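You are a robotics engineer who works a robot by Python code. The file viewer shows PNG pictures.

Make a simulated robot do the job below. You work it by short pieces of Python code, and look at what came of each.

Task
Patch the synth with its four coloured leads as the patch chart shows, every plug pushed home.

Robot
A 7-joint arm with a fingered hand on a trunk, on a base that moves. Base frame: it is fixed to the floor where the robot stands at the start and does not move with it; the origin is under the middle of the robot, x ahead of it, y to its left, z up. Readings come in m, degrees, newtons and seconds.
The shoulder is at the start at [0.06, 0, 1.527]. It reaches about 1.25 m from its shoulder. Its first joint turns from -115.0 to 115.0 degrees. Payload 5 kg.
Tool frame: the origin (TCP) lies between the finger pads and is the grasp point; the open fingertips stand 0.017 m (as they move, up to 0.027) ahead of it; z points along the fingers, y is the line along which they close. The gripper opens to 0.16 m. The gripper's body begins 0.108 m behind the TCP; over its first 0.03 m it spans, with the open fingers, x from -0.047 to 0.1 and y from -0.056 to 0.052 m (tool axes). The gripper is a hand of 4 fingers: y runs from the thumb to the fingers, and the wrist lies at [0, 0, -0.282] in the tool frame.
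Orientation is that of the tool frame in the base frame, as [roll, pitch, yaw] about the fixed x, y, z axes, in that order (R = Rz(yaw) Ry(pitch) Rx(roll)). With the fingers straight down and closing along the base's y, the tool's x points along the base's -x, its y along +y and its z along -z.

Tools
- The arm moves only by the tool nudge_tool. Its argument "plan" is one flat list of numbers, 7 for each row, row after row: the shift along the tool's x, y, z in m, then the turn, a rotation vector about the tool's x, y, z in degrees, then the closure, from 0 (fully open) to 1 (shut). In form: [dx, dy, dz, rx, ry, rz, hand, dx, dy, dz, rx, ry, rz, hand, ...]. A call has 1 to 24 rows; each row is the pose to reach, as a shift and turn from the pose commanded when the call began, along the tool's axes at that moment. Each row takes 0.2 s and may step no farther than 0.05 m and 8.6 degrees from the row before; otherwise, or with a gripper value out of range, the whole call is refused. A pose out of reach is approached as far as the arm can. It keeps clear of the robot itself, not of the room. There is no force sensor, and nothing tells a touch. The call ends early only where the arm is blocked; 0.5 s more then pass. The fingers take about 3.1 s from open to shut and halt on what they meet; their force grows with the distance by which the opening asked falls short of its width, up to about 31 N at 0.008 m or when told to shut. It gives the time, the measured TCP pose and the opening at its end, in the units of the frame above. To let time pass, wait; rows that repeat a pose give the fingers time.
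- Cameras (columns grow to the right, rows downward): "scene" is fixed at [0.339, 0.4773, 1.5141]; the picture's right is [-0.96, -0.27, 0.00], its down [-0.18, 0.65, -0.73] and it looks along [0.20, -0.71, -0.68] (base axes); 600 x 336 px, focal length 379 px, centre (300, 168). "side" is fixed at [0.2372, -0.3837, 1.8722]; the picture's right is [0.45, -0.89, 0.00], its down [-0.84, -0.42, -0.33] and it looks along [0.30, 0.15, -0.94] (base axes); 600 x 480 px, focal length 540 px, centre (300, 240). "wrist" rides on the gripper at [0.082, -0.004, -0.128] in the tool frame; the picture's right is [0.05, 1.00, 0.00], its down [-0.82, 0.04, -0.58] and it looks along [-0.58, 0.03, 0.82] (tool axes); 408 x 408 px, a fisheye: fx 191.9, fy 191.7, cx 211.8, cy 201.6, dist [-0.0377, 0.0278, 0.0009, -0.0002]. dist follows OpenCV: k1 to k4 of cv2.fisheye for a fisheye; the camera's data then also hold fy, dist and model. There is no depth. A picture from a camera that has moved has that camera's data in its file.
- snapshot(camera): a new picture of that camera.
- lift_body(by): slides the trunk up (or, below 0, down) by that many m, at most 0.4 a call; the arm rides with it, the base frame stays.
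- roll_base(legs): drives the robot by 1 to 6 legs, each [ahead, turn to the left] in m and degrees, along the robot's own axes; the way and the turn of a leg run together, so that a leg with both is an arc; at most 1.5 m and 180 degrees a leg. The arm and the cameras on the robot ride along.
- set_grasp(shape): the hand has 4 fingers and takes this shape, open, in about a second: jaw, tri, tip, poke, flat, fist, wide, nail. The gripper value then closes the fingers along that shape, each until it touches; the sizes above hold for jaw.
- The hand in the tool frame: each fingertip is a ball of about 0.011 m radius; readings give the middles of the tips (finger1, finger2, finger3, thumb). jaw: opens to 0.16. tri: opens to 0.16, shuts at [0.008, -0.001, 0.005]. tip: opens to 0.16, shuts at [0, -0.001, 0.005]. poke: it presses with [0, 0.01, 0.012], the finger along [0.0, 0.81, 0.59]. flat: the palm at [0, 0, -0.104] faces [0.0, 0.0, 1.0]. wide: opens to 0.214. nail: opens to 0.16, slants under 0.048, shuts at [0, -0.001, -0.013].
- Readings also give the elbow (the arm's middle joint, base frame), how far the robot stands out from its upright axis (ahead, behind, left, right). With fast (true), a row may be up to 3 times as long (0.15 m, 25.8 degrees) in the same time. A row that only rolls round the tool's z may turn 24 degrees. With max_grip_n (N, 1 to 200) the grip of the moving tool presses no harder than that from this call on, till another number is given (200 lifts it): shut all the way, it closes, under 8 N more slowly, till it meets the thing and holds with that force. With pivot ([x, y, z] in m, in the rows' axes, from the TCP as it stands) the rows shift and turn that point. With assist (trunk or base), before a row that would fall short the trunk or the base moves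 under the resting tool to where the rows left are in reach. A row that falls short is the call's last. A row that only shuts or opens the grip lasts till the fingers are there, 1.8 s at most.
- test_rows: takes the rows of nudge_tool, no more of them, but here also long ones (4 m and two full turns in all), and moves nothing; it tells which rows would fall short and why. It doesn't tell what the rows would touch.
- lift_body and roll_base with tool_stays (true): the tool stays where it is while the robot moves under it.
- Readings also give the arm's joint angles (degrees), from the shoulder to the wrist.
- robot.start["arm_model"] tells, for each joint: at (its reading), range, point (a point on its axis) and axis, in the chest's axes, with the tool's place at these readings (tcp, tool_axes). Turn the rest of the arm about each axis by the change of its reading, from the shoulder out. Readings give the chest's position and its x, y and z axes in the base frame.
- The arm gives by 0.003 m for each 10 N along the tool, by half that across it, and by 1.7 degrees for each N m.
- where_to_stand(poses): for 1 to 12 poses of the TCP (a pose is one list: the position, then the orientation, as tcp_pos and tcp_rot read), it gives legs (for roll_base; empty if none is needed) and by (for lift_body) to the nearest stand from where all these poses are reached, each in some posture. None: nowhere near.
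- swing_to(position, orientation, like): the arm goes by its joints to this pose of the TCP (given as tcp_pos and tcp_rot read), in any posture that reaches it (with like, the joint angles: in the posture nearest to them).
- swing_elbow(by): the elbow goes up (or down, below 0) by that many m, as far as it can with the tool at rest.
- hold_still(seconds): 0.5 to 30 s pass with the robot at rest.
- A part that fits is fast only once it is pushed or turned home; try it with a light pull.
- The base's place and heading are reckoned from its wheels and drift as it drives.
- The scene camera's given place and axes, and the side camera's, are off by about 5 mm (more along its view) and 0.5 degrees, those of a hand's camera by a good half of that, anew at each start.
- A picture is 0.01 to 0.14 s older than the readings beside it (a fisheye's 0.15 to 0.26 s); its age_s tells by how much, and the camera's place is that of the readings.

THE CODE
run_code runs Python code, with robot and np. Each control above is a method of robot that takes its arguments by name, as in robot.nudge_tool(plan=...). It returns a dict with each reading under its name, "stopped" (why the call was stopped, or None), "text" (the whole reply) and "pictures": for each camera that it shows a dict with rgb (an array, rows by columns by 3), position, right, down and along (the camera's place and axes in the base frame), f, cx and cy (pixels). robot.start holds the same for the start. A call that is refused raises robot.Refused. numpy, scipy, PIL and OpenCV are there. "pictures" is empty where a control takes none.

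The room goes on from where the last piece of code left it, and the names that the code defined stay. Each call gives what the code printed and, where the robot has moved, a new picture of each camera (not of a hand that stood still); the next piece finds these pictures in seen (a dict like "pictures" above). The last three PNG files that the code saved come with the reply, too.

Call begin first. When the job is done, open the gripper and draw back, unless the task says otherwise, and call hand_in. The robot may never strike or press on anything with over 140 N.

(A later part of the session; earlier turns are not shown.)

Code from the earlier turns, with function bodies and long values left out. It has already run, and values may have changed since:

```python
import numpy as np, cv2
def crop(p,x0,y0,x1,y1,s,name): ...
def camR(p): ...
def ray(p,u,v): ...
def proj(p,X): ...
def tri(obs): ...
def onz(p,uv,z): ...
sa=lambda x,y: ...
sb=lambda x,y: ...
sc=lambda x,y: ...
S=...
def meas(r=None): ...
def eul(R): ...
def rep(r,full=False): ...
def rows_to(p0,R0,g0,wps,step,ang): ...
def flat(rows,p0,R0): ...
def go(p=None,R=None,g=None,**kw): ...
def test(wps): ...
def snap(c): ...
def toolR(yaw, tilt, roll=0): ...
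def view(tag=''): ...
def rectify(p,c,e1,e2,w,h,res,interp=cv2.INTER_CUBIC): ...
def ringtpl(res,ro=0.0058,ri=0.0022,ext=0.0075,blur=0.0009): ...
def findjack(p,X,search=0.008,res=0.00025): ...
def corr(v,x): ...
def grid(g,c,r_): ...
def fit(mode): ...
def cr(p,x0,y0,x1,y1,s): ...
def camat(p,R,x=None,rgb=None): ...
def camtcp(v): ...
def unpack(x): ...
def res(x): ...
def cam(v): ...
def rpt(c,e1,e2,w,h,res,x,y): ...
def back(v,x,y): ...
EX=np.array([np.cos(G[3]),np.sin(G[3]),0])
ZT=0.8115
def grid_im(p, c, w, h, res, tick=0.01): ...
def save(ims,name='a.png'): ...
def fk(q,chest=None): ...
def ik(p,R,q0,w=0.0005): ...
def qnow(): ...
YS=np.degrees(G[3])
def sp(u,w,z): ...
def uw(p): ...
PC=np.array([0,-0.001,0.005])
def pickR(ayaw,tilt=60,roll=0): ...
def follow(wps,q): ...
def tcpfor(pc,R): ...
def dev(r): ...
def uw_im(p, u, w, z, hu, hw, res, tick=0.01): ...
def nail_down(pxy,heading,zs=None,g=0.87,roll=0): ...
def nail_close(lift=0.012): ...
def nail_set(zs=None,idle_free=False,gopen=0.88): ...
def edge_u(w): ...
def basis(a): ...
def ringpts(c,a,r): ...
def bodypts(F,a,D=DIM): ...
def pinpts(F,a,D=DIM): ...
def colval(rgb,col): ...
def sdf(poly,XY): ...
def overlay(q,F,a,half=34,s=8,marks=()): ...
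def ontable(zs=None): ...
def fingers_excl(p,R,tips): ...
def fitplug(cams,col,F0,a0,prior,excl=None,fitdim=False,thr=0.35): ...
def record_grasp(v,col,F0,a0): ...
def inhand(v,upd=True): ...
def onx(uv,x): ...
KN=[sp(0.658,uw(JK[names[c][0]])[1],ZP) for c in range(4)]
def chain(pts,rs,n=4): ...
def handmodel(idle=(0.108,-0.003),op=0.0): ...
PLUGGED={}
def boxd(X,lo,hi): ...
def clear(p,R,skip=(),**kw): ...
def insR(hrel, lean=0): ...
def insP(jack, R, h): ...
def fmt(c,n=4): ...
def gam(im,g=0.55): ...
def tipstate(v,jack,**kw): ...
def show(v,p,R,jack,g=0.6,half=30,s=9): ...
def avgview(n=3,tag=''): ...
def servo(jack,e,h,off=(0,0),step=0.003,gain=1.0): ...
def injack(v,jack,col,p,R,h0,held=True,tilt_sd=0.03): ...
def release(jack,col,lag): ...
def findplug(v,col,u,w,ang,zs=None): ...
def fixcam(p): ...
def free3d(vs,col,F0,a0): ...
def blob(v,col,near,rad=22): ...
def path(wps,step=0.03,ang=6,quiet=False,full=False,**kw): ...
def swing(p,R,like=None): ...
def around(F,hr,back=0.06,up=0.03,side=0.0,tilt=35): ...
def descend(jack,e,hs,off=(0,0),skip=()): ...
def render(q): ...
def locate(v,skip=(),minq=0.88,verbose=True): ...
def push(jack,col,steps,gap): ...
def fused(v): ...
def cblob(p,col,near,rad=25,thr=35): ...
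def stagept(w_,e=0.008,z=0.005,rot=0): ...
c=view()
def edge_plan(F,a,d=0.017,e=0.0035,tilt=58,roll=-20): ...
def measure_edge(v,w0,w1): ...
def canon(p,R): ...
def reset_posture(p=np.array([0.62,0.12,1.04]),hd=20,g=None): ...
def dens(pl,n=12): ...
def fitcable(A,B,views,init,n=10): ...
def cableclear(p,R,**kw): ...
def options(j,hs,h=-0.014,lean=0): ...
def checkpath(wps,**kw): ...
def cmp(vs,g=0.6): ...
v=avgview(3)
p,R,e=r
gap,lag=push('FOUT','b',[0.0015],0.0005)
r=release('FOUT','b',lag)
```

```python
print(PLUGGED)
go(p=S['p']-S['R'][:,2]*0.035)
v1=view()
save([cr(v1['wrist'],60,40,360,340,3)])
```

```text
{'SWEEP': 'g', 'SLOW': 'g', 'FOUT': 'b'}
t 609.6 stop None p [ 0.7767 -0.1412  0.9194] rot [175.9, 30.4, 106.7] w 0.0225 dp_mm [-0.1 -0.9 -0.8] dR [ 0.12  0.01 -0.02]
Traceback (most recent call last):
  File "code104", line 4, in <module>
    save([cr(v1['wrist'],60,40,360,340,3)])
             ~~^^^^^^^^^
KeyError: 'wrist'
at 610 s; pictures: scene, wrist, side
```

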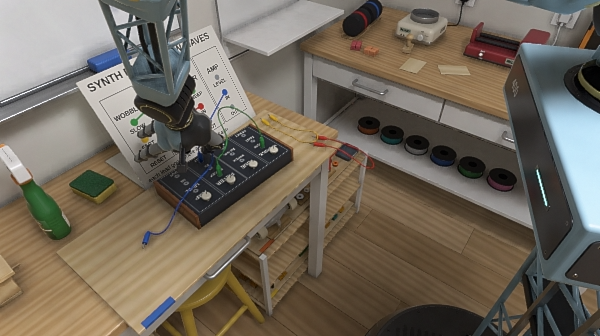

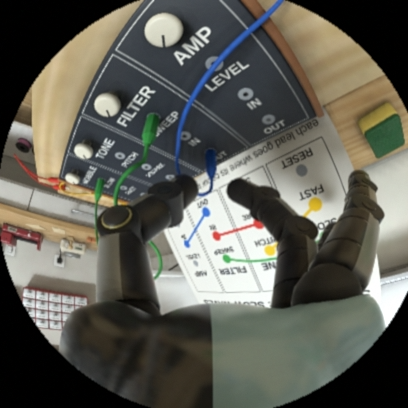

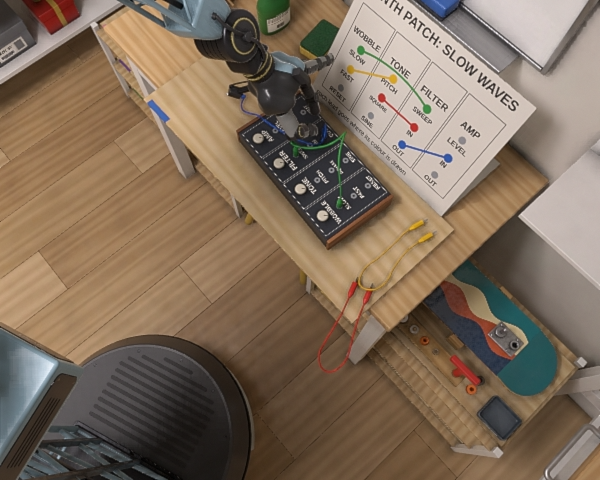

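```python
print(type(v1), list(v1.keys()))
go(p=S['p']-S['R'][:,2]*0.07)
v2=view()
```

```text
<class 'dict'> ['position', 'right', 'down', 'along', 'f', 'cx', 'cy', 'fy', 'dist', 'model', 'age_s', 'rgb', 'tcp', 'cmd', 'tag', 'tips']
t 611.9 stop None p [ 0.7613 -0.1088  0.9795] rot [175.9, 30.4, 106.7] w 0.0225 dp_mm [-0.6 -1.  -0.9] dR [ 0.12  0.01 -0.02]
at 612 s; pictures: scene, wrist, side
```

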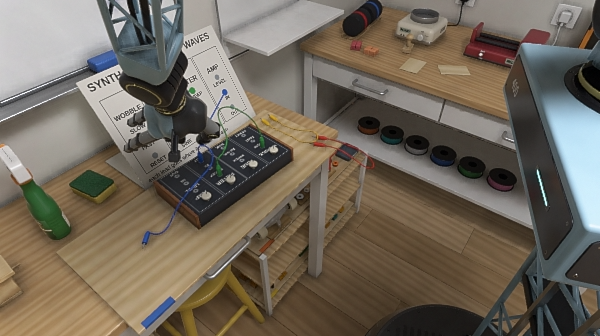

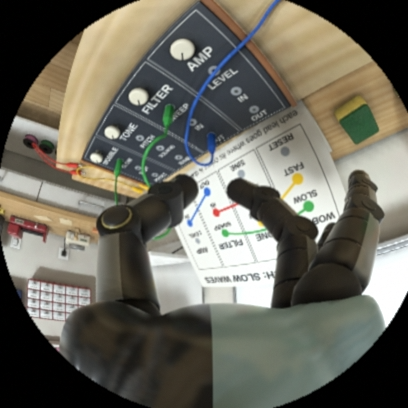

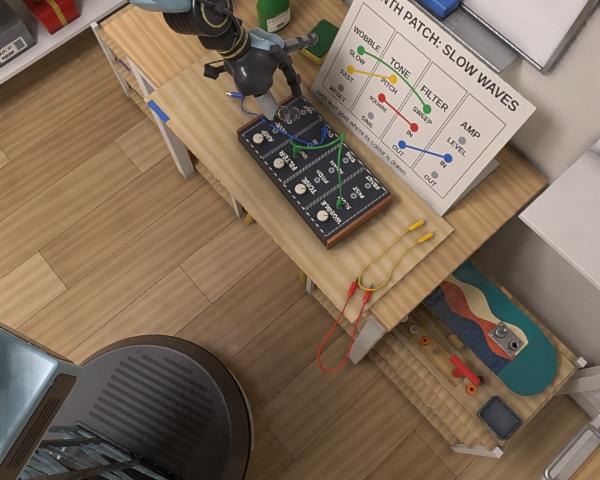

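```python
go(g=0.86,max_grip_n=5)
Rv=toolR(YS-20,0)
pv=sp(0.66,0.43,0.96)
print(test([(np.array([S['p'][0],S['p'][1],1.02]),S['R']),(pv+np.array([0,0,0.05]),Rv),(pv,Rv)]))
```

```text
t 612.6 stop None p [ 0.7615 -0.1087  0.9794] rot [175.9, 30.4, 106.7] w 0.0225 dp_mm [-0.4 -0.9 -1. ] dR [ 0.12  0.01 -0.02]
every row is in reach
fingertips at the last pose, as now bent (base frame): [[0.851, 0.203, 0.975], [0.798, 0.11, 0.954], [0.892, 0.159, 0.974], [0.765, 0.078, 0.956]]
{'stopped': None, 'text': 'every row is in reach\nfingertips at the last pose, as now bent (base frame): [[0.851, 0.203, 0.975], [0.798, 0.11, 0.954], [0.892, 0.159, 0.974], [0.765, 0.078, 0.956]]', 'every row is in reach': '', 'fingertips at the last pose, as now bent (base frame)': [[0.851, 0.203, 0.975], [0.798, 0.11, 0.954], [0.892, 0.159, 0.974], [0.765, 0.078, 0.956]], 'pictures': {}}
at 613 s; pictures: scene, wrist, side
```

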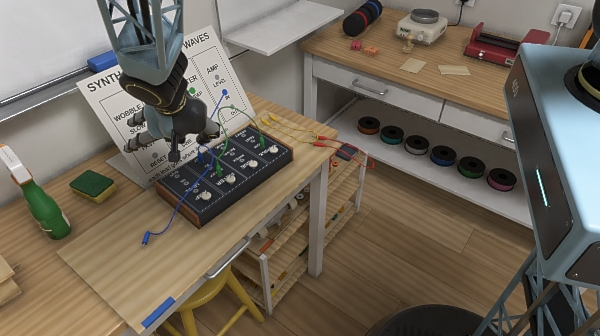

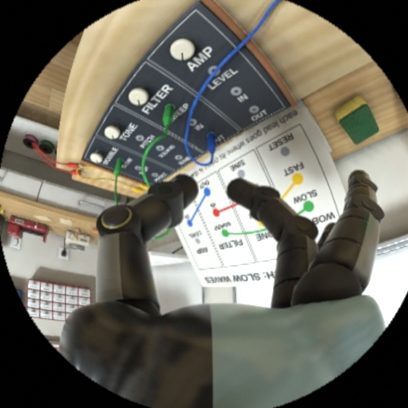

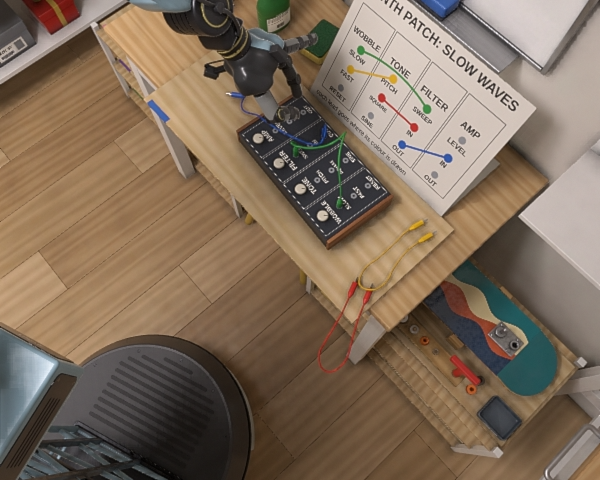

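```python
pv=sp(0.64,0.43,0.93)
path([(np.array([S['p'][0]-0.02,S['p'][1]+0.02,1.02]),S['R']),(pv+np.array([0,0,0.08]),Rv),(pv,Rv)])
v=avgview(2)
c=cam(v)
save([uw_im(c,0.66,0.42,ZT+0.005,0.13,0.13,0.0004)])
```

```text
Traceback (most recent call last):
  File "code107", line 2, in <module>
    path([(np.array([S['p'][0]-0.02,S['p'][1]+0.02,1.02]),S['R']),(pv+np.array([0,0,0.08]),Rv),(pv,Rv)])
    ~~~~^^^^^^^^^^^^^^^^^^^^^^^^^^^^^^^^^^^^^^^^^^^^^^^^^^^^^^^^^^^^^^^^^^^^^^^^^^^^^^^^^^^^^^^^^^^^^^^^
  File "code67", line 5, in path
    rows=rows_to(S['p'],S['R'],S['g'],wps,step,ang)
  File "code3", line 15, in rows_to
    for (p,R,g) in wps:
        ^^^^^^^
ValueError: not enough values to unpack (expected 3, got 2)
at 613 s; pictures: none, as the robot has not moved
```

```python
path([(np.array([S['p'][0]-0.02,S['p'][1]+0.02,1.02]),S['R'],0.86),(pv+np.array([0,0,0.08]),Rv,0.86),(pv,Rv,0.86)])
v=avgview(2)
c=cam(v)
print(type(c))
save([uw_im(c,0.66,0.42,ZT+0.005,0.13,0.13,0.0004)])
```

```text
t 615.5 stop None p [0.7636 0.1043 0.9285] rot [-180.0, 0.0, 133.8] w 0.0225 dp_mm [-0.5  0.9 -1.5] dR [-0.    0.   -0.01]
<class 'dict'>
at 616 s; pictures: scene, wrist, side, a.png
```

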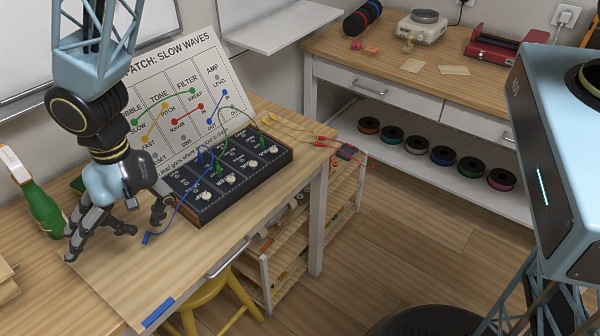

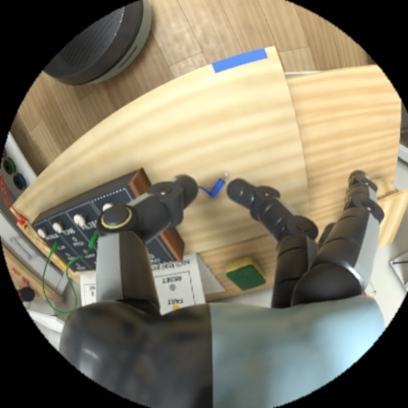

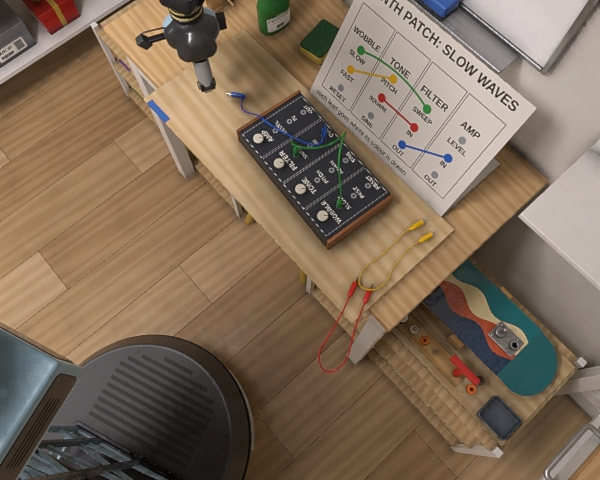

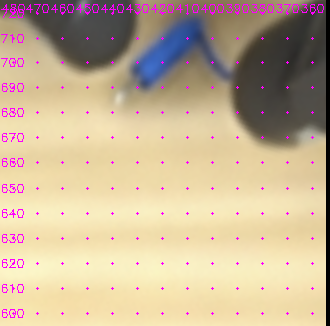

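```python
sc_=snap('scene'); sd_=snap('side')
save([cr(sc_,125,210,185,260,8),cr(sd_,215,80,275,130,8),cr(v,185,160,245,210,8)])
```

```text
at 616 s; pictures: a.png
```

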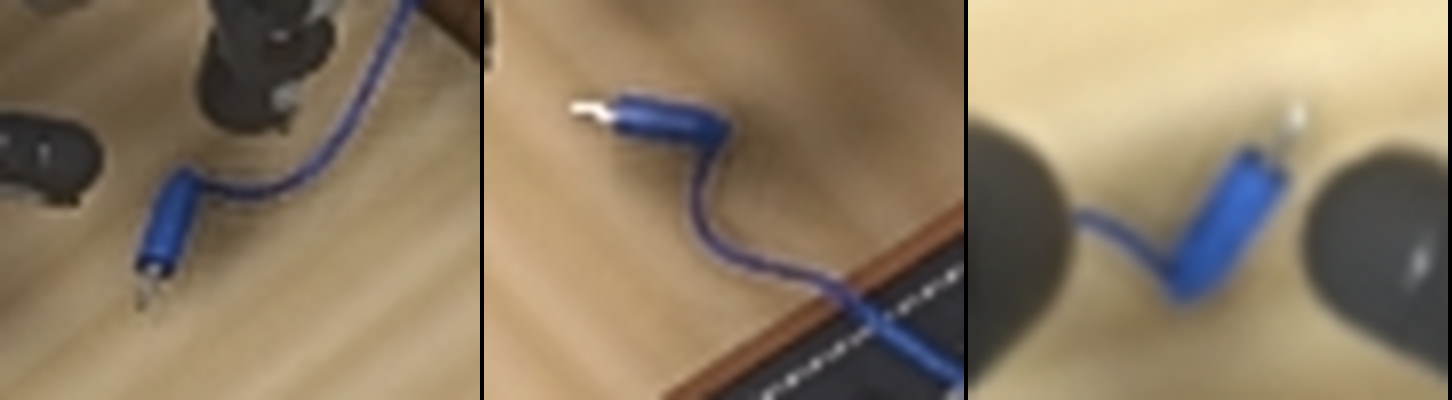

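```python
sc2=fixcam(sc_); sd2=fixcam(sd_)
for nm,a_,b_,c_ in [('tip',(142.9,247.9),(226,93.5),(226.3,173.8)),('face',(144.4,243.4),(231.4,94.1),(222.1,180.6)),('rear',(148.5,232.3),(245.1,96.3),(211.5,196.3))]:
    X=tri([(sc2,np.array(a_)-0.5),(sd2,np.array(b_)-0.5),(c,np.array(c_)-0.5)])
    print(nm,X, uw(X[0] if isinstance(X,tuple) else X))
print(ZT)
```

```text
tip (array([0.8076, 0.0901, 0.8148]), [0.7734253514483234, 0.34968732046984713, 0.5924983396245583]) [0.6849 0.4373 0.8148]
face (array([0.8117, 0.0783, 0.8146]), [0.912965021410311, 0.41422827413822566, 0.7121085923756847]) [0.6938 0.4286 0.8146]
rear (array([0.8211, 0.0479, 0.8137]), [1.1011213590331943, 0.4217358514314007, 0.9968742234910137]) [0.7157 0.4054 0.8137]
0.8115
at 616 s; pictures: none, as the robot has not moved
```

```python
robot.set_grasp(shape='nail'); S['g']=0
hd=YS-47
pv=sp(0.702,0.42,0.885)
path([(sp(0.69,0.43,0.93),toolR(hd,0),0.5),(pv,toolR(hd,0),0.75)])
v=avgview(3)
F,a,an,im=findplug(v,'b',0.694,0.429,133)
print(uw(F),an)
save([im])
```

```text
t 619.0 stop None p [0.8174 0.0671 0.8832] rot [179.8, -0.1, 106.8] w 0.0565 dp_mm [ 2.1  0.1 -1.8] dR [ 0.15 -0.16 -0.01]
face [0.6935 0.4279 0.8165] dir 132.4 bias 0.60
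[0.6935 0.4279 0.8165] 132.40937771596907
at 620 s; pictures: scene, wrist, side, a.png
```

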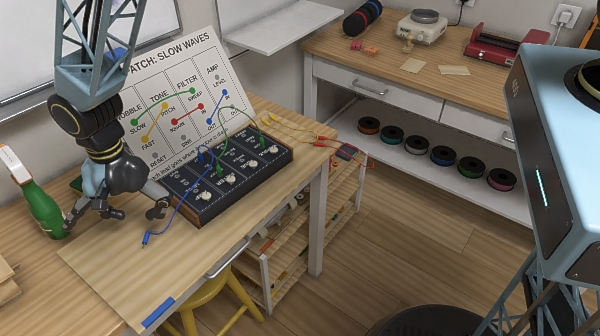

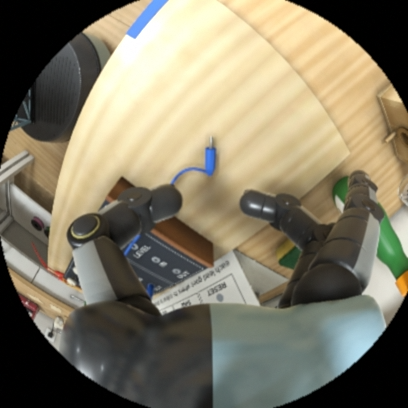

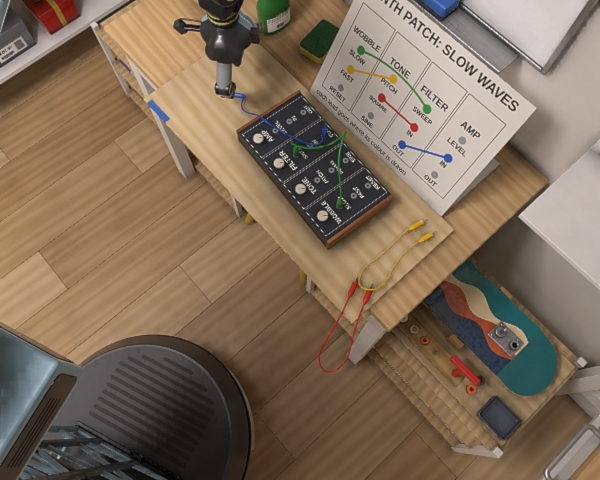

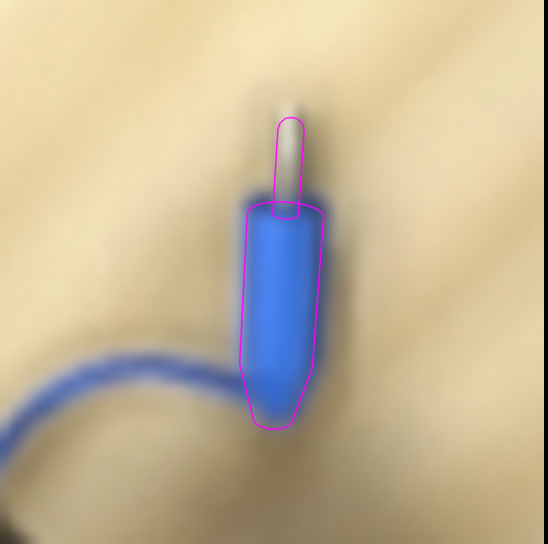

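```python
nail_down(F-a*0.011,YS+an-180,g=0.87)
v=view()
save([cr(v,150,130,280,240,6)])
```

```text
down [-0.1 -1.8 -3.1] [0.2  0.37 0.18] 0.0214 None
at 626 s; pictures: scene, wrist, side, a.png
```

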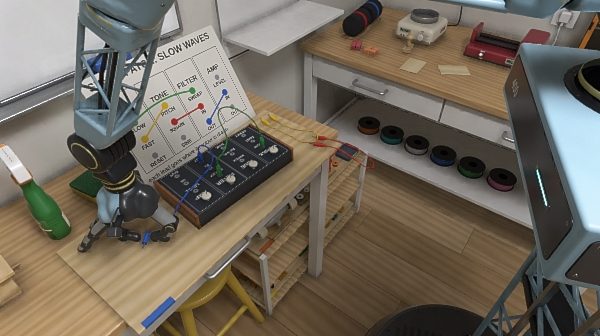

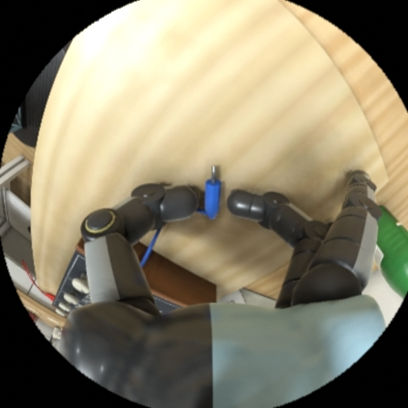

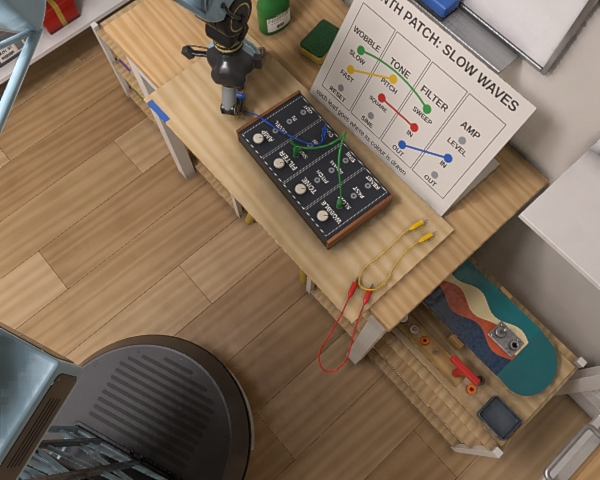

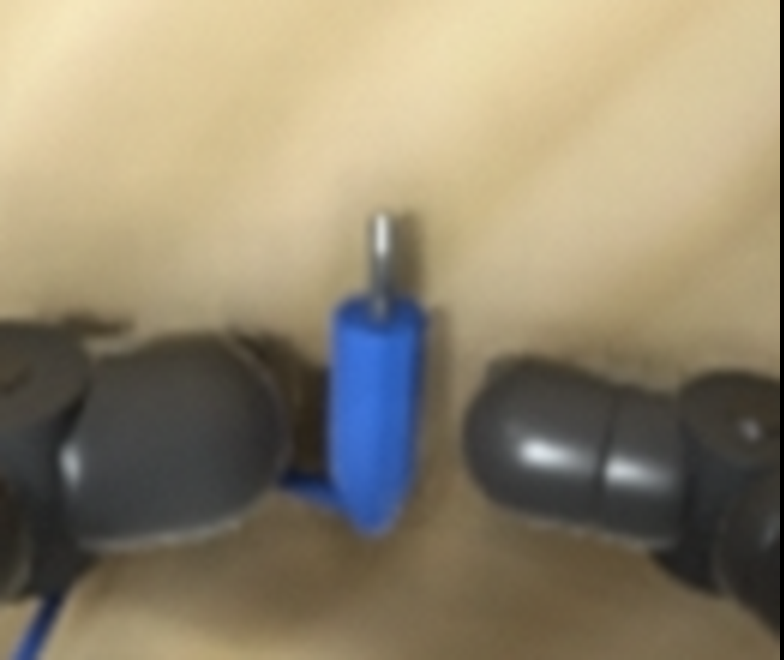

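```python
nail_close(0.02)
v=view()
save([cr(v,150,130,280,240,6)])
print(S['last']['elbow'], S['last']['joint angles'])
print([ (w_,round(edge_u(w_),4)) for w_ in (0.1,0.2,0.25,0.3,0.38)], KN)
```

```text
shut [ 2.9 -0.9  1.6] [ 0.46 -1.22  0.08] 0.0054 [[0.03, 0.1098, -0.0042], [0.0006, 0.0113, -0.0119], [-0.0304, 0.1115, -0.004], [0.0005, -0.017, -0.0134]]
lift [ 0.  -1.6  0.6] [0.19 0.06 0.08] 0.0054 [[0.0304, 0.1007, 0.0016], [0.0006, 0.0113, -0.0119], [-0.0302, 0.0996, 0.0022], [0.0005, -0.017, -0.0134]]
[0.54, 0.0965, 1.4824] [-12.1, 73.1, -11.4, 77.2, 21.2, 31.8, -25.8]
[(0.1, 0.5615), (0.2, 0.5531), (0.25, 0.5489), (0.3, 0.5447), (0.38, 0.538)] [array([ 0.6132, -0.2442,  0.8556]), array([ 0.6456, -0.1783,  0.8556]), array([ 0.6781, -0.1123,  0.8556]), array([ 0.7105, -0.0463,  0.8556])]
at 631 s; pictures: scene, wrist, side, a.png
```

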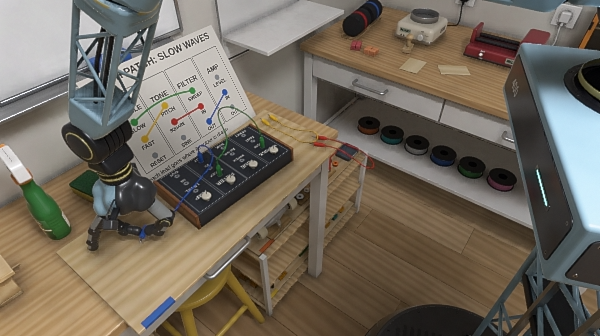

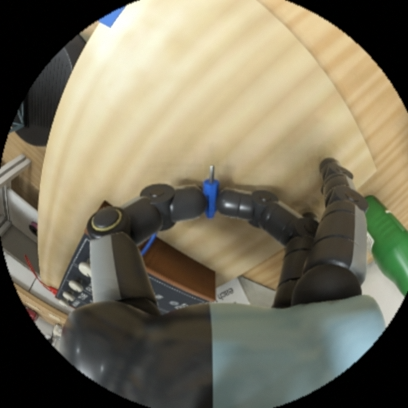

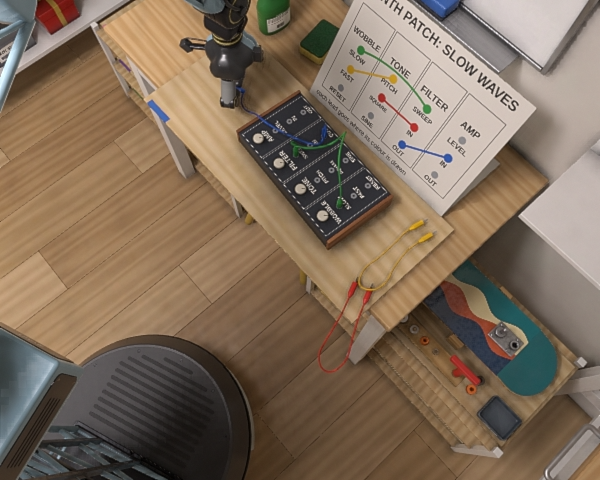

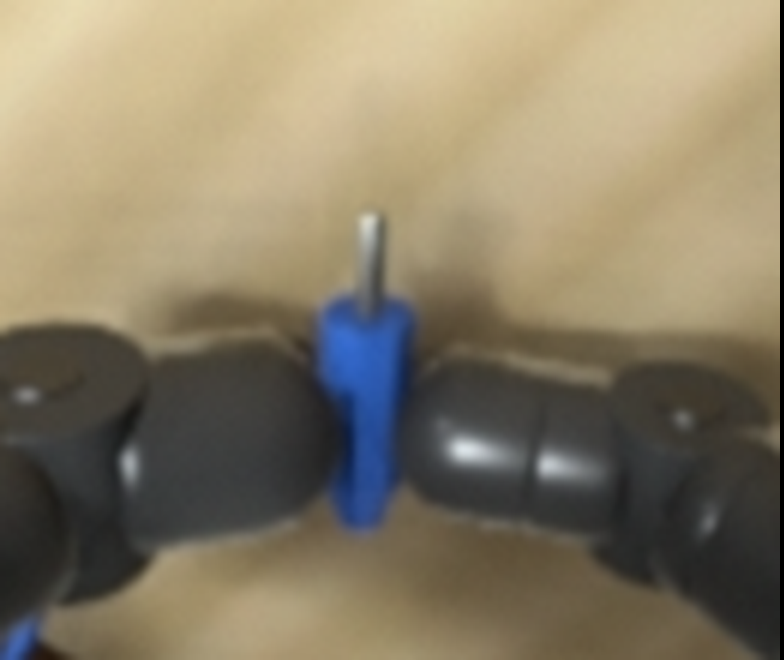

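```python
R0=S['R'].copy()
wps=[(sp(0.69,0.41,0.87),R0,1.0),(sp(0.67,0.40,0.93),R0,1.0),(sp(0.60,0.35,0.94),R0,1.0),(sp(0.54,0.28,0.93),R0,1.0)]
print(test(wps)['text'])
path(wps,step=0.015)
```

```text
Traceback (most recent call last):
  File "code114", line 3, in <module>
    print(test(wps)['text'])
          ~~~~^^^^^
  File "code3", line 39, in test
    rows=[(np.asarray(p,float),R,S['g']) for p,R in wps]
                                             ^^^
ValueError: too many values to unpack (expected 2)
at 631 s; pictures: none, as the robot has not moved
```

```python
def tp(wps,**kw):
    r=test([(a_,b_) for a_,b_,c_ in wps])
    if not r['text'].startswith('every row'): raise RuntimeError('not reachable')
    return path(wps,**kw)
tp(wps,step=0.015)
```

```text
every row is in reach
fingertips at the last pose, as now bent (base frame): [[0.697, 0.07, 0.928], [0.62, 0.016, 0.942], [0.712, 0.012, 0.928], [0.592, 0.008, 0.944]]
t 635.7 stop None p [0.6087 0.0119 0.9316] rot [180.0, -0.2, 106.4] w 0.0053 dp_mm [ 0.6 -1.   1.6] dR [0.19 0.06 0.18]
at 636 s; pictures: scene, wrist, side
```

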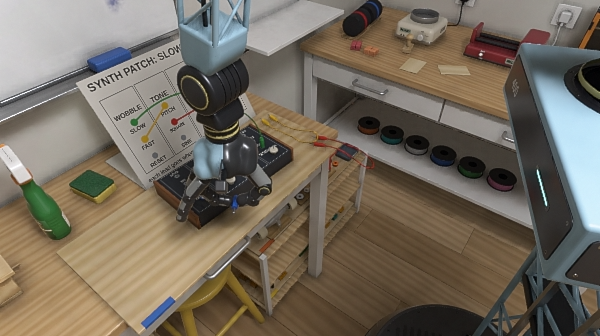

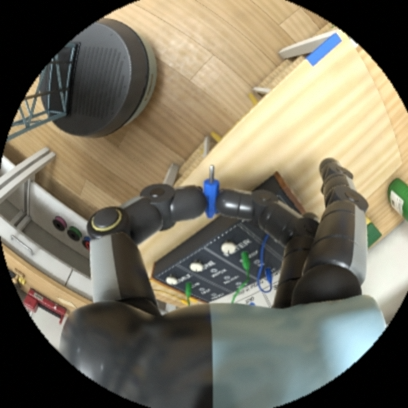

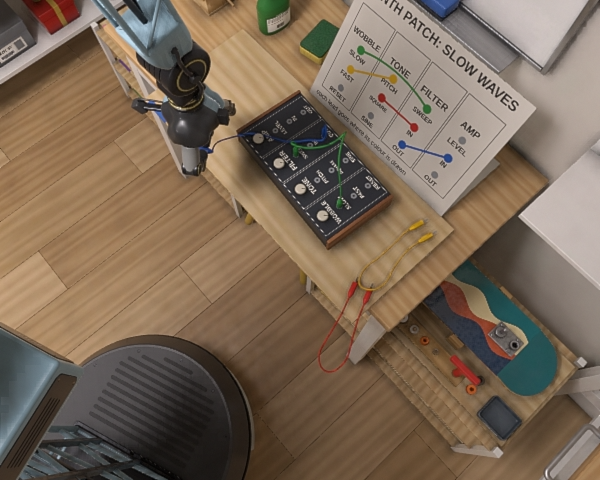

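```python
tp([(sp(0.49,0.265,0.895),R0,1.0)],step=0.01)
v=view(); sc_=snap('scene'); sd_=snap('side')
save([cr(sd_,170,100,350,220,4),cr(v,190,180,330,320,4)])
```

```text
every row is in reach
fingertips at the last pose, as now bent (base frame): [[0.645, 0.079, 0.893], [0.568, 0.025, 0.907], [0.661, 0.021, 0.893], [0.54, 0.017, 0.909]]
t 637.6 stop None p [0.5571 0.0209 0.8951] rot [180.0, -0.1, 106.3] w 0.0053 dp_mm [ 0.4 -0.6  0.1] dR [0.1  0.03 0.08]
at 638 s; pictures: scene, wrist, side, a.png
```

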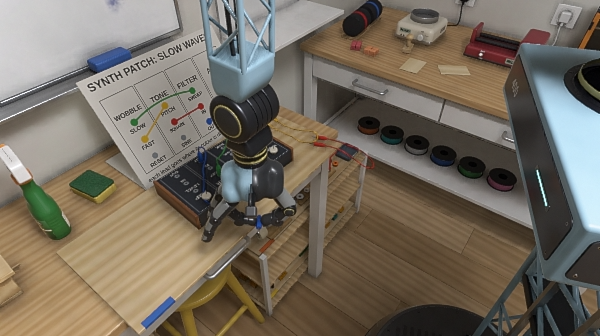

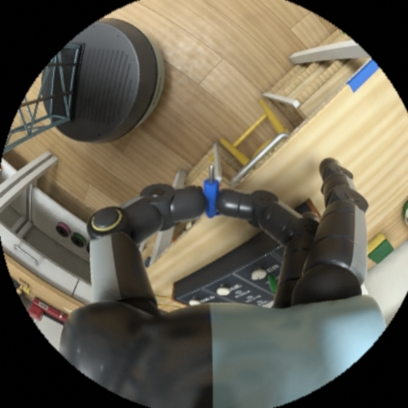

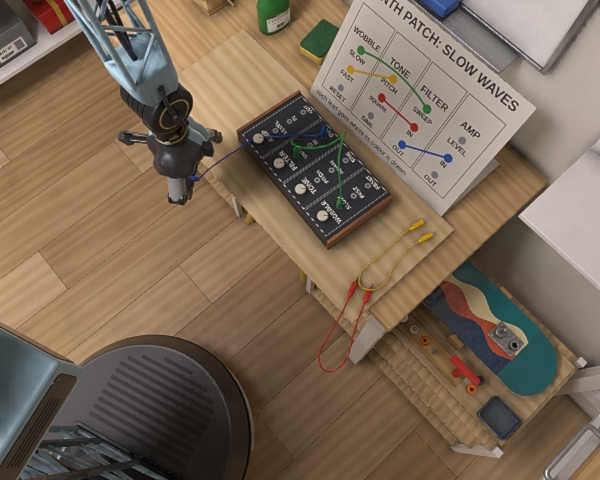

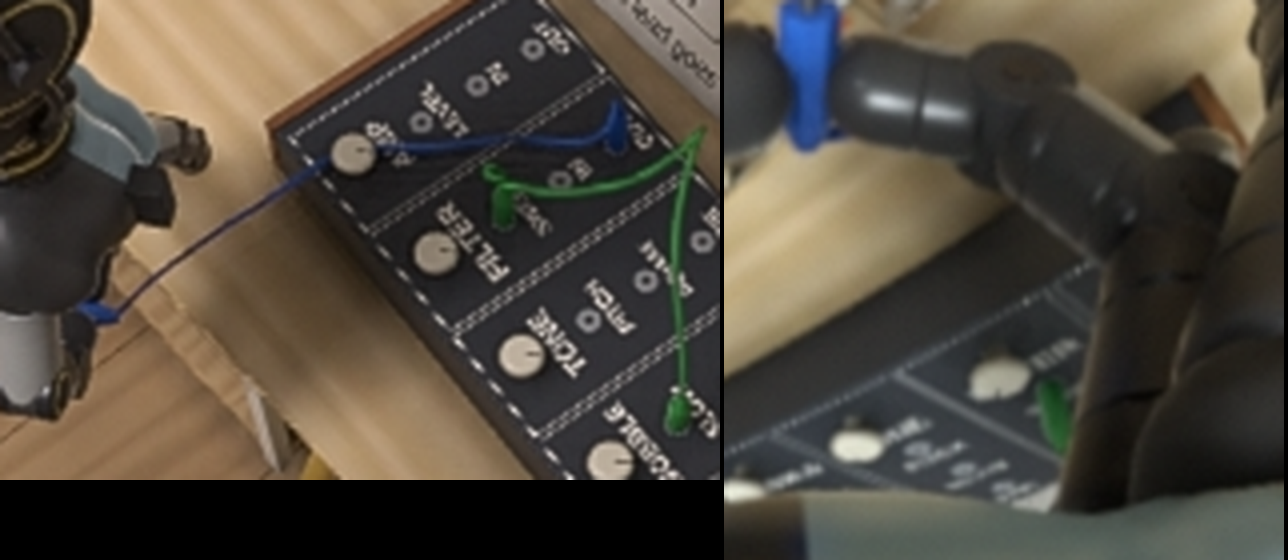

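```python
s0=robot.start['pictures']['side']
save([cr(s0,240,115,340,230,7),cr(sd_,240,115,340,230,7)])
```

```text
at 638 s; pictures: a.png
```

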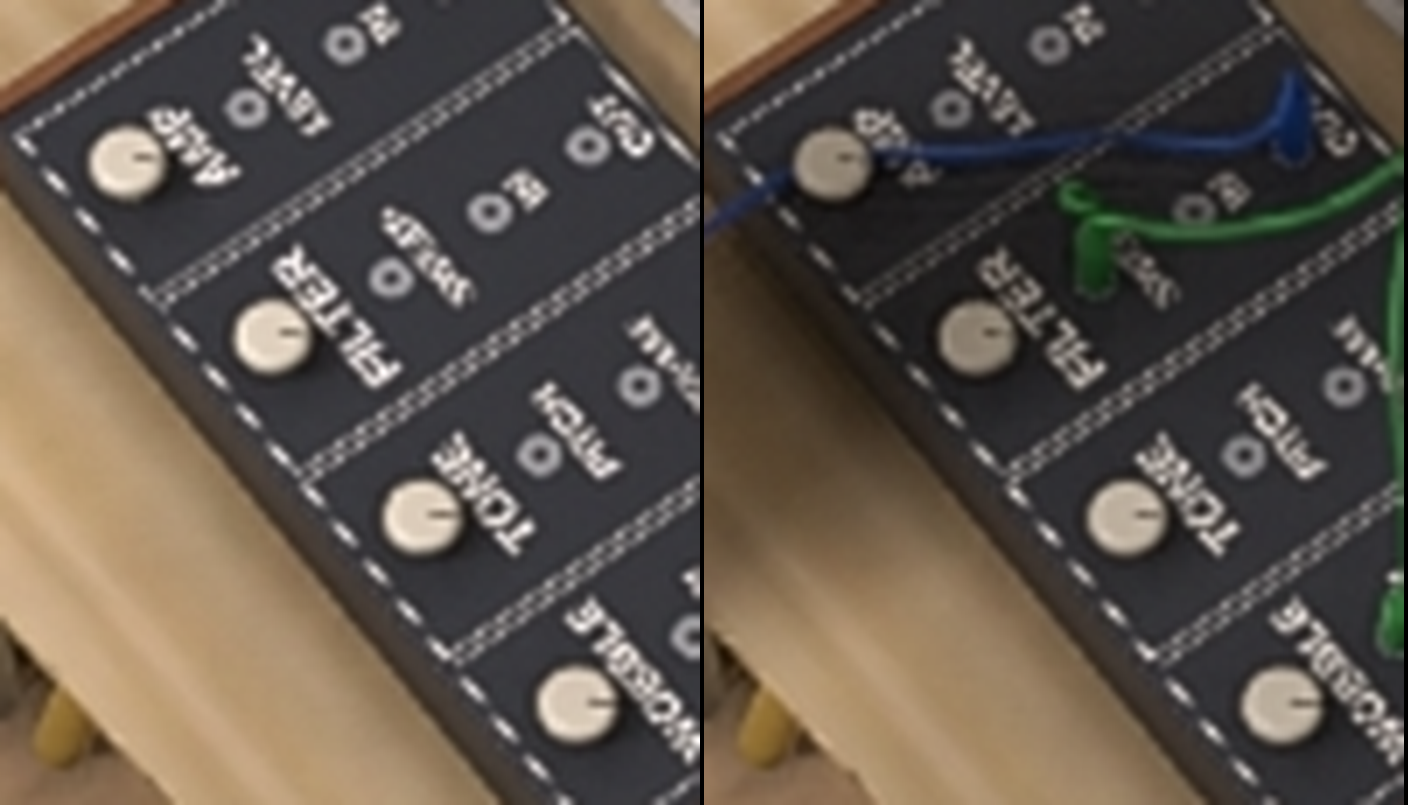

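```python
tp([(sp(0.505,0.285,0.95),R0,1.0),(sp(0.51,0.27,1.03),R0,1.0),(sp(0.505,0.245,1.03),R0,1.0)],step=0.012)
v=view(); sc_=snap('scene'); sd_=snap('side')
save([cr(sd_,170,100,350,220,4),cr(v,190,180,330,320,4)])
```

```text
every row is in reach
fingertips at the last pose, as now bent (base frame): [[0.65, 0.054, 1.028], [0.573, 0.0, 1.042], [0.666, -0.004, 1.028], [0.545, -0.008, 1.044]]
t 641.8 stop None p [ 0.5617 -0.0021  1.0283] rot [180.0, -0.1, 106.3] w 0.0 dp_mm [ 0.4  1.  -1.7] dR [0.1  0.03 0.08]
at 642 s; pictures: scene, wrist, side, a.png
```

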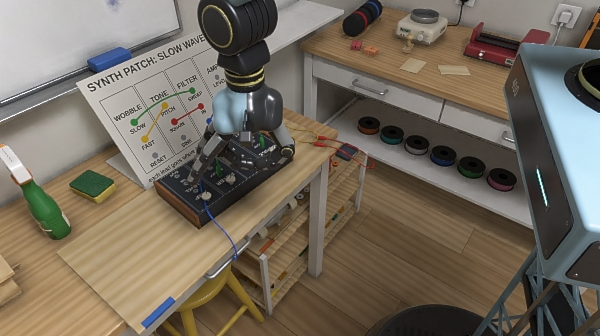

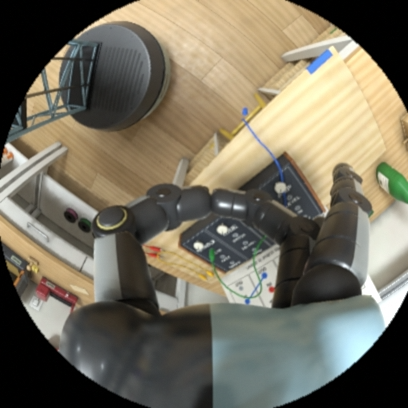

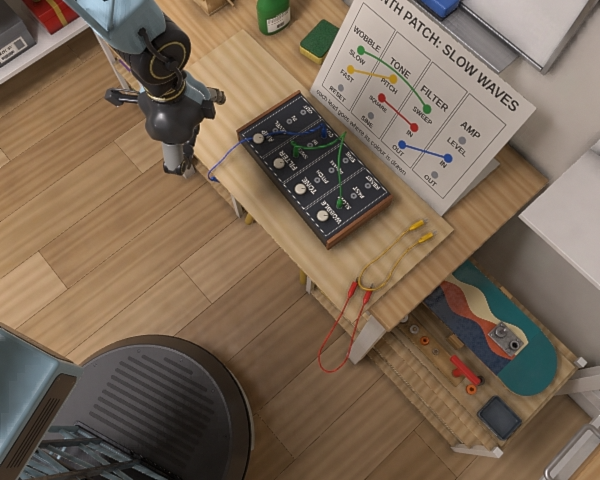

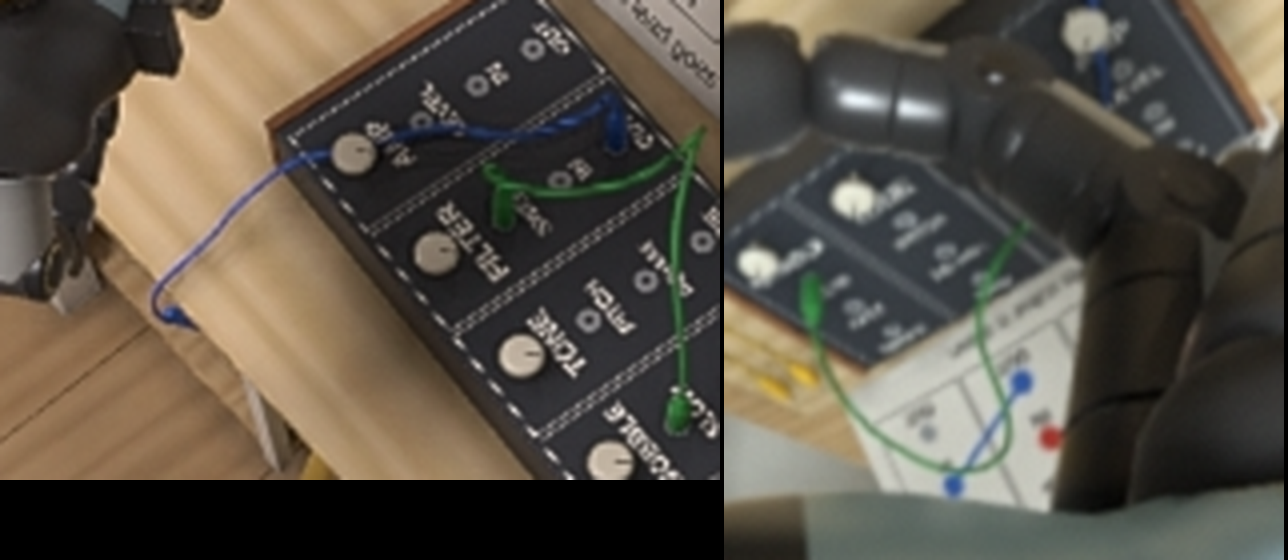

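```python
save([cr(sc_,215,225,265,275,8),cr(sd_,195,155,245,205,8),cr(v,225,90,275,140,8)])
```

```text
at 642 s; pictures: a.png
```

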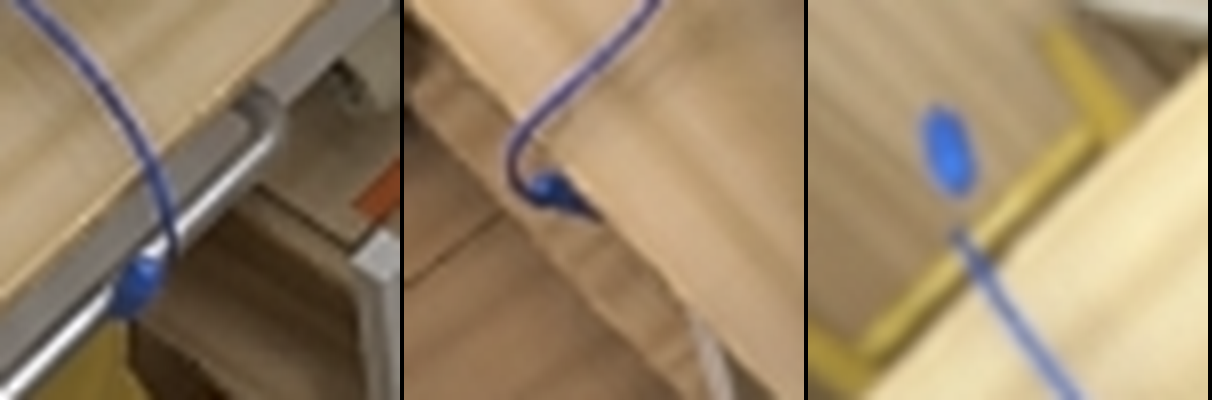

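```python
robot.hold_still(seconds=4)
v=avgview(3); sc_=snap('scene'); sd_=snap('side')
save([cr(sc_,215,225,265,275,8),cr(sd_,195,155,245,205,8),cr(v,225,90,275,140,8)])
```

```text
at 649 s; pictures: scene, wrist, side, a.png
```

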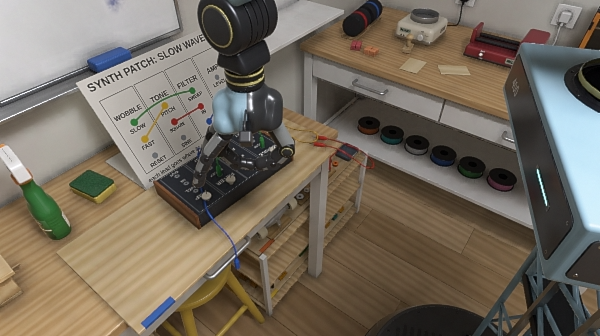

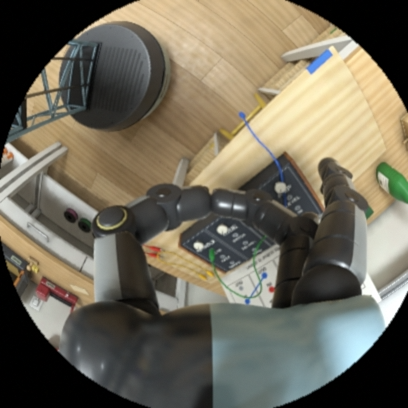

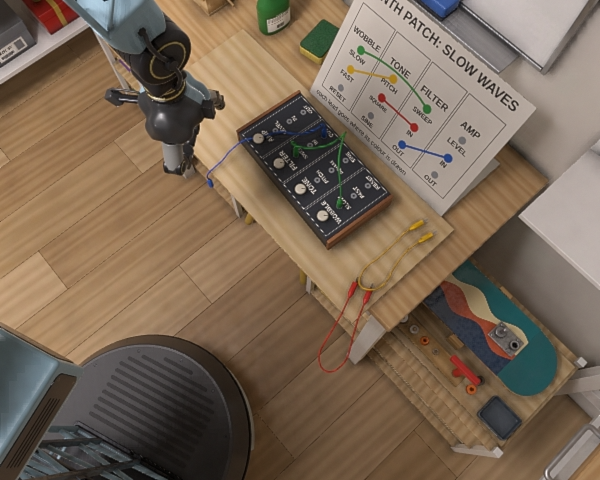

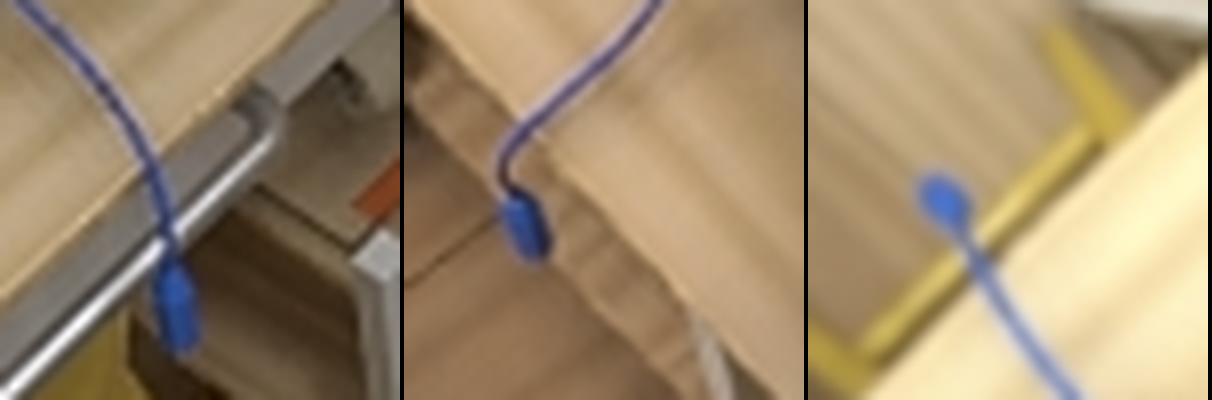

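```python
sc2=fixcam(sc_); sd2=fixcam(sd_); c=cam(v)
Xr=tri([(sc2,np.array((236.9,257.3))-0.5),(sd2,np.array((208.6,179.4))-0.5)])
Xf=tri([(sc2,np.array((237.5,268.8))-0.5),(sd2,np.array((211.4,186.9))-0.5)])
print(uw(Xr[0]),Xr[1],uw(Xf[0]),Xf[1],edge_u(uw(Xf[0])[1]))
print(proj(c,(Xr[0]+Xf[0])/2))
FH=Xf[0].copy()
for hr in (-25,5,35):
    p_,R_=around(FH,hr)
    print(hr,uw(p_),fmt(clear(p_,R_)))
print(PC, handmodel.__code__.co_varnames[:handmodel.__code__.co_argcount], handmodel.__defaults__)
```

```text
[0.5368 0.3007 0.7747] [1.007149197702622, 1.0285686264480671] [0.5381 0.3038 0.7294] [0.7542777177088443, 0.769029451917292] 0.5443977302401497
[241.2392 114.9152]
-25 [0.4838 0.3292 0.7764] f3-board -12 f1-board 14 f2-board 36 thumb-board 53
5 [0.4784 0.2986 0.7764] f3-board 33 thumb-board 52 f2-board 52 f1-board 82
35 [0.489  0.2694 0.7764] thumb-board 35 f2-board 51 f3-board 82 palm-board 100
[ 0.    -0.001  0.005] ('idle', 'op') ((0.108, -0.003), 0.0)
at 649 s; pictures: none, as the robot has not moved
```

```python
pc=sp(0.538,0.303,0.755)
for hr in (5,10,15,20,25,30,40):
    for tl in (32,38):
        R_=toolR(YS+hr,tl)
        print(hr,tl,fmt(clear(tcpfor(pc,R_),R_,op=0.012)))
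print(fmt(options('AIN',range(-45,46,15))) if False else options('AIN',range(-45,46,15)))
```

```text
5 32 f3-board -12 thumb-board -6 f2-board -5 f1-board 26
5 38 f3-board -12 thumb-board -6 f2-board -5 f1-board 25
10 32 f3-board -11 thumb-board -8 f2-board -3 f1-board 35
10 38 f3-board -11 thumb-board -8 f2-board -3 f1-board 34
15 32 thumb-board -11 f3-board -6 f2-board -0 f1-board 44
15 38 thumb-board -11 f3-board -4 f2-board -0 f1-board 43
20 32 thumb-board -12 f2-board 2 f3-board 4 f1-board 53
20 38 thumb-board -12 f2-board 2 f3-board 6 f1-board 52
25 32 thumb-board -13 f2-board 4 f3-board 13 palm-board 61
25 38 thumb-board -13 f2-board 4 f3-board 16 f1-board 60
30 32 thumb-board -14 f2-board 7 f3-board 23 palm-board 59
30 38 thumb-board -14 f2-board 6 f3-board 25 palm-board 60
40 32 thumb-board -17 f2-board 11 f3-board 41 palm-board 51
40 38 thumb-board -16 f2-board 11 f3-board 43 palm-board 52
   -45 f1-synth 22 thumb-knob3 29 f3-synth 31 | thumb~green 37 f2~green 84 palm~green 89
   -30 thumb-SWEEP 28 f3-synth 30 f1-synth 32 | thumb~green 22 palm~green 78 f2~green 85
   -15 thumb-SWEEP 18 f1-synth 33 f3-synth 38 | thumb~green 8 palm~green 66 f2~green 85
   0 thumb-SWEEP 14 f1-synth 28 f1-board 41 | thumb~green 5 palm~green 53 cam~green 80
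   15 thumb-SWEEP 17 f1-synth 18 thumb-FOUT 35 | thumb~green 14 palm~green 35 cam~green 57
   30 f1-synth 6 thumb-FOUT 24 thumb-SWEEP 28 | palm~green 22 thumb~green 25 cam~green 35
   45 f1-synth -4 f1-knob3 11 thumb-FOUT 16 | cam~green 15 palm~green 16 thumb~green 36
None
at 649 s; pictures: none, as the robot has not moved
```

```python
robot.set_grasp(shape='tip'); S['g']=0
FH=sp(0.538,0.303,0.738)
p_,R_=around(FH,15,back=0.075,up=0.035)
tp([(sp(0.44,0.28,0.98),toolR(YS-15,15),0.5),(sp(0.43,0.28,0.87),R_,0.75),(p_,R_,0.8)])
v15=avgview(3)
print(S['last']['elbow'],S['last']['joint angles'])
save([cr(v15,140,130,290,280,6)])
```

```text
every row is in reach
fingertips at the last pose, as now bent (base frame): [[0.535, 0.177, 0.784], [0.564, 0.135, 0.784], [0.584, 0.165, 0.817], [0.528, -0.04, 0.786]]
t 653.0 stop None p [0.5406 0.0498 0.7893] rot [180.0, 35.3, 168.9] w 0.0324 dp_mm [-2.3  0.8 -0.7] dR [-0.06 -0.29  0.09]
[0.4727, 0.2809, 1.4251] [-35.7, 79.7, -16.7, 129.7, 10.7, -54.3, -50.8]
at 654 s; pictures: scene, wrist, side, a.png
```

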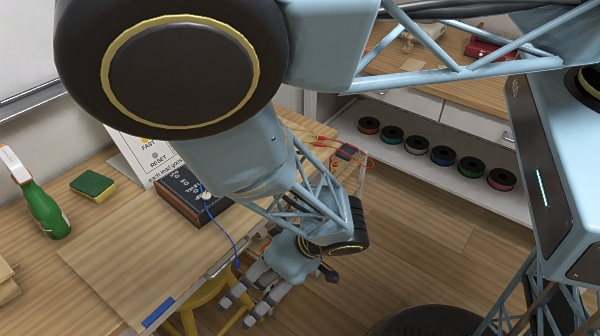

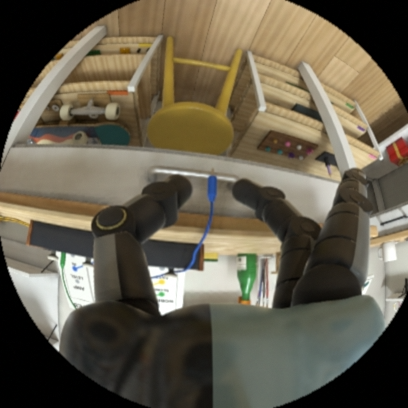

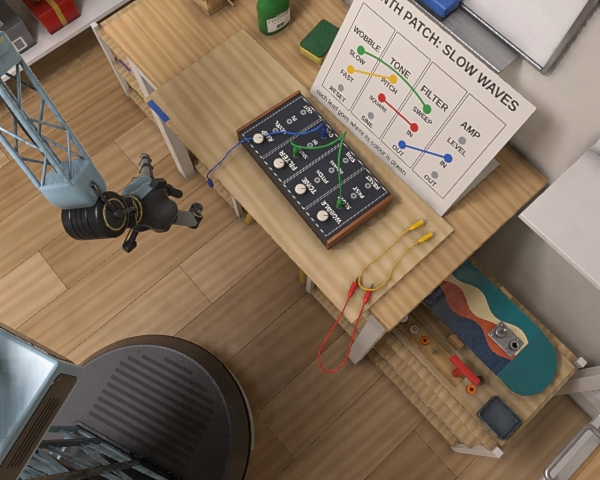

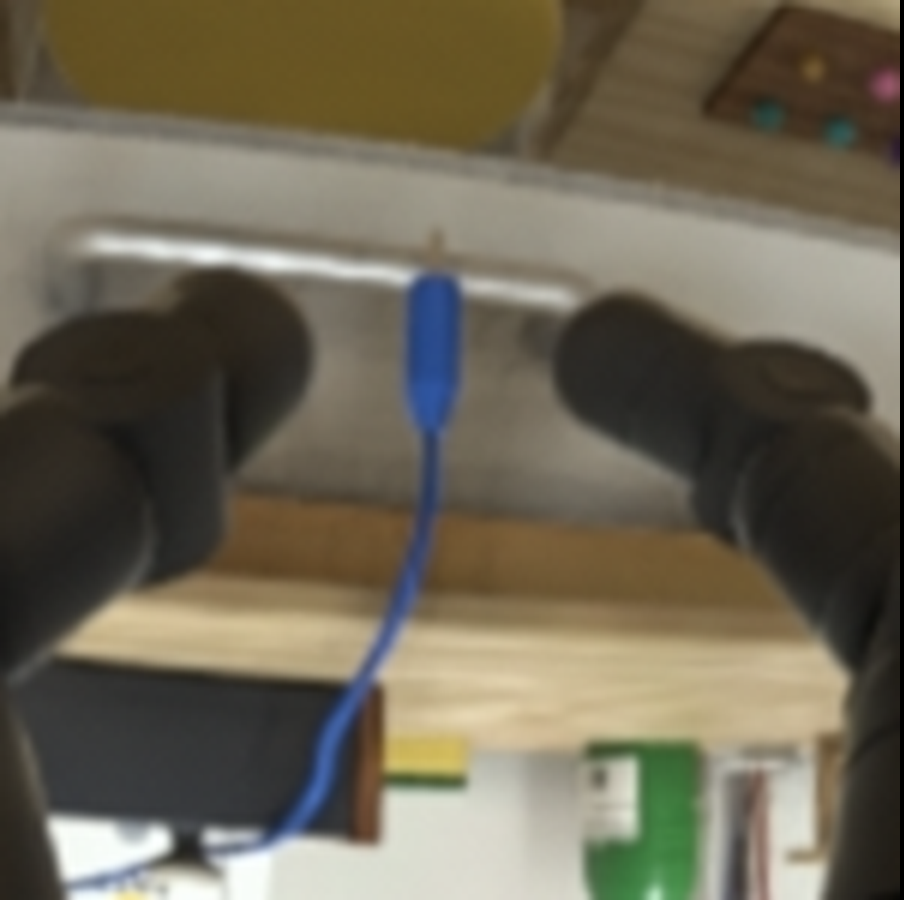

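```python
c=cam(v15)
def onu(c,uv,u):
    r=ray(c,np.array(uv,float))
    d=r[1] if isinstance(r,tuple) else r
    o=np.array(c['position']); t=(u-uw(o)[0])/(d@EX)
    return uw(o+t*d)
for yy in (640,600,520):
    print(yy,onu(c,(140+520/6-0.5,130+yy/6-0.5),0.542))
vs=[v15]
for hr in (-8,40):
    p_,R_=around(FH,hr,back=0.075,up=0.035)
    print(fmt(clear(p_,R_,op=0.012)))
    tp([(p_,R_,0.8)])
    vs.append(avgview(3))
save([cr(x,160,140,270,280,4) for x in vs])
```

```text
Traceback (most recent call last):
  File "code124", line 8, in <module>
    print(yy,onu(c,(140+520/6-0.5,130+yy/6-0.5),0.542))
             ~~~^^^^^^^^^^^^^^^^^^^^^^^^^^^^^^^^^^^^^^
  File "code124", line 3, in onu
    r=ray(c,np.array(uv,float))
TypeError: ray() missing 1 required positional argument: 'v'
at 654 s; pictures: none, as the robot has not moved
```

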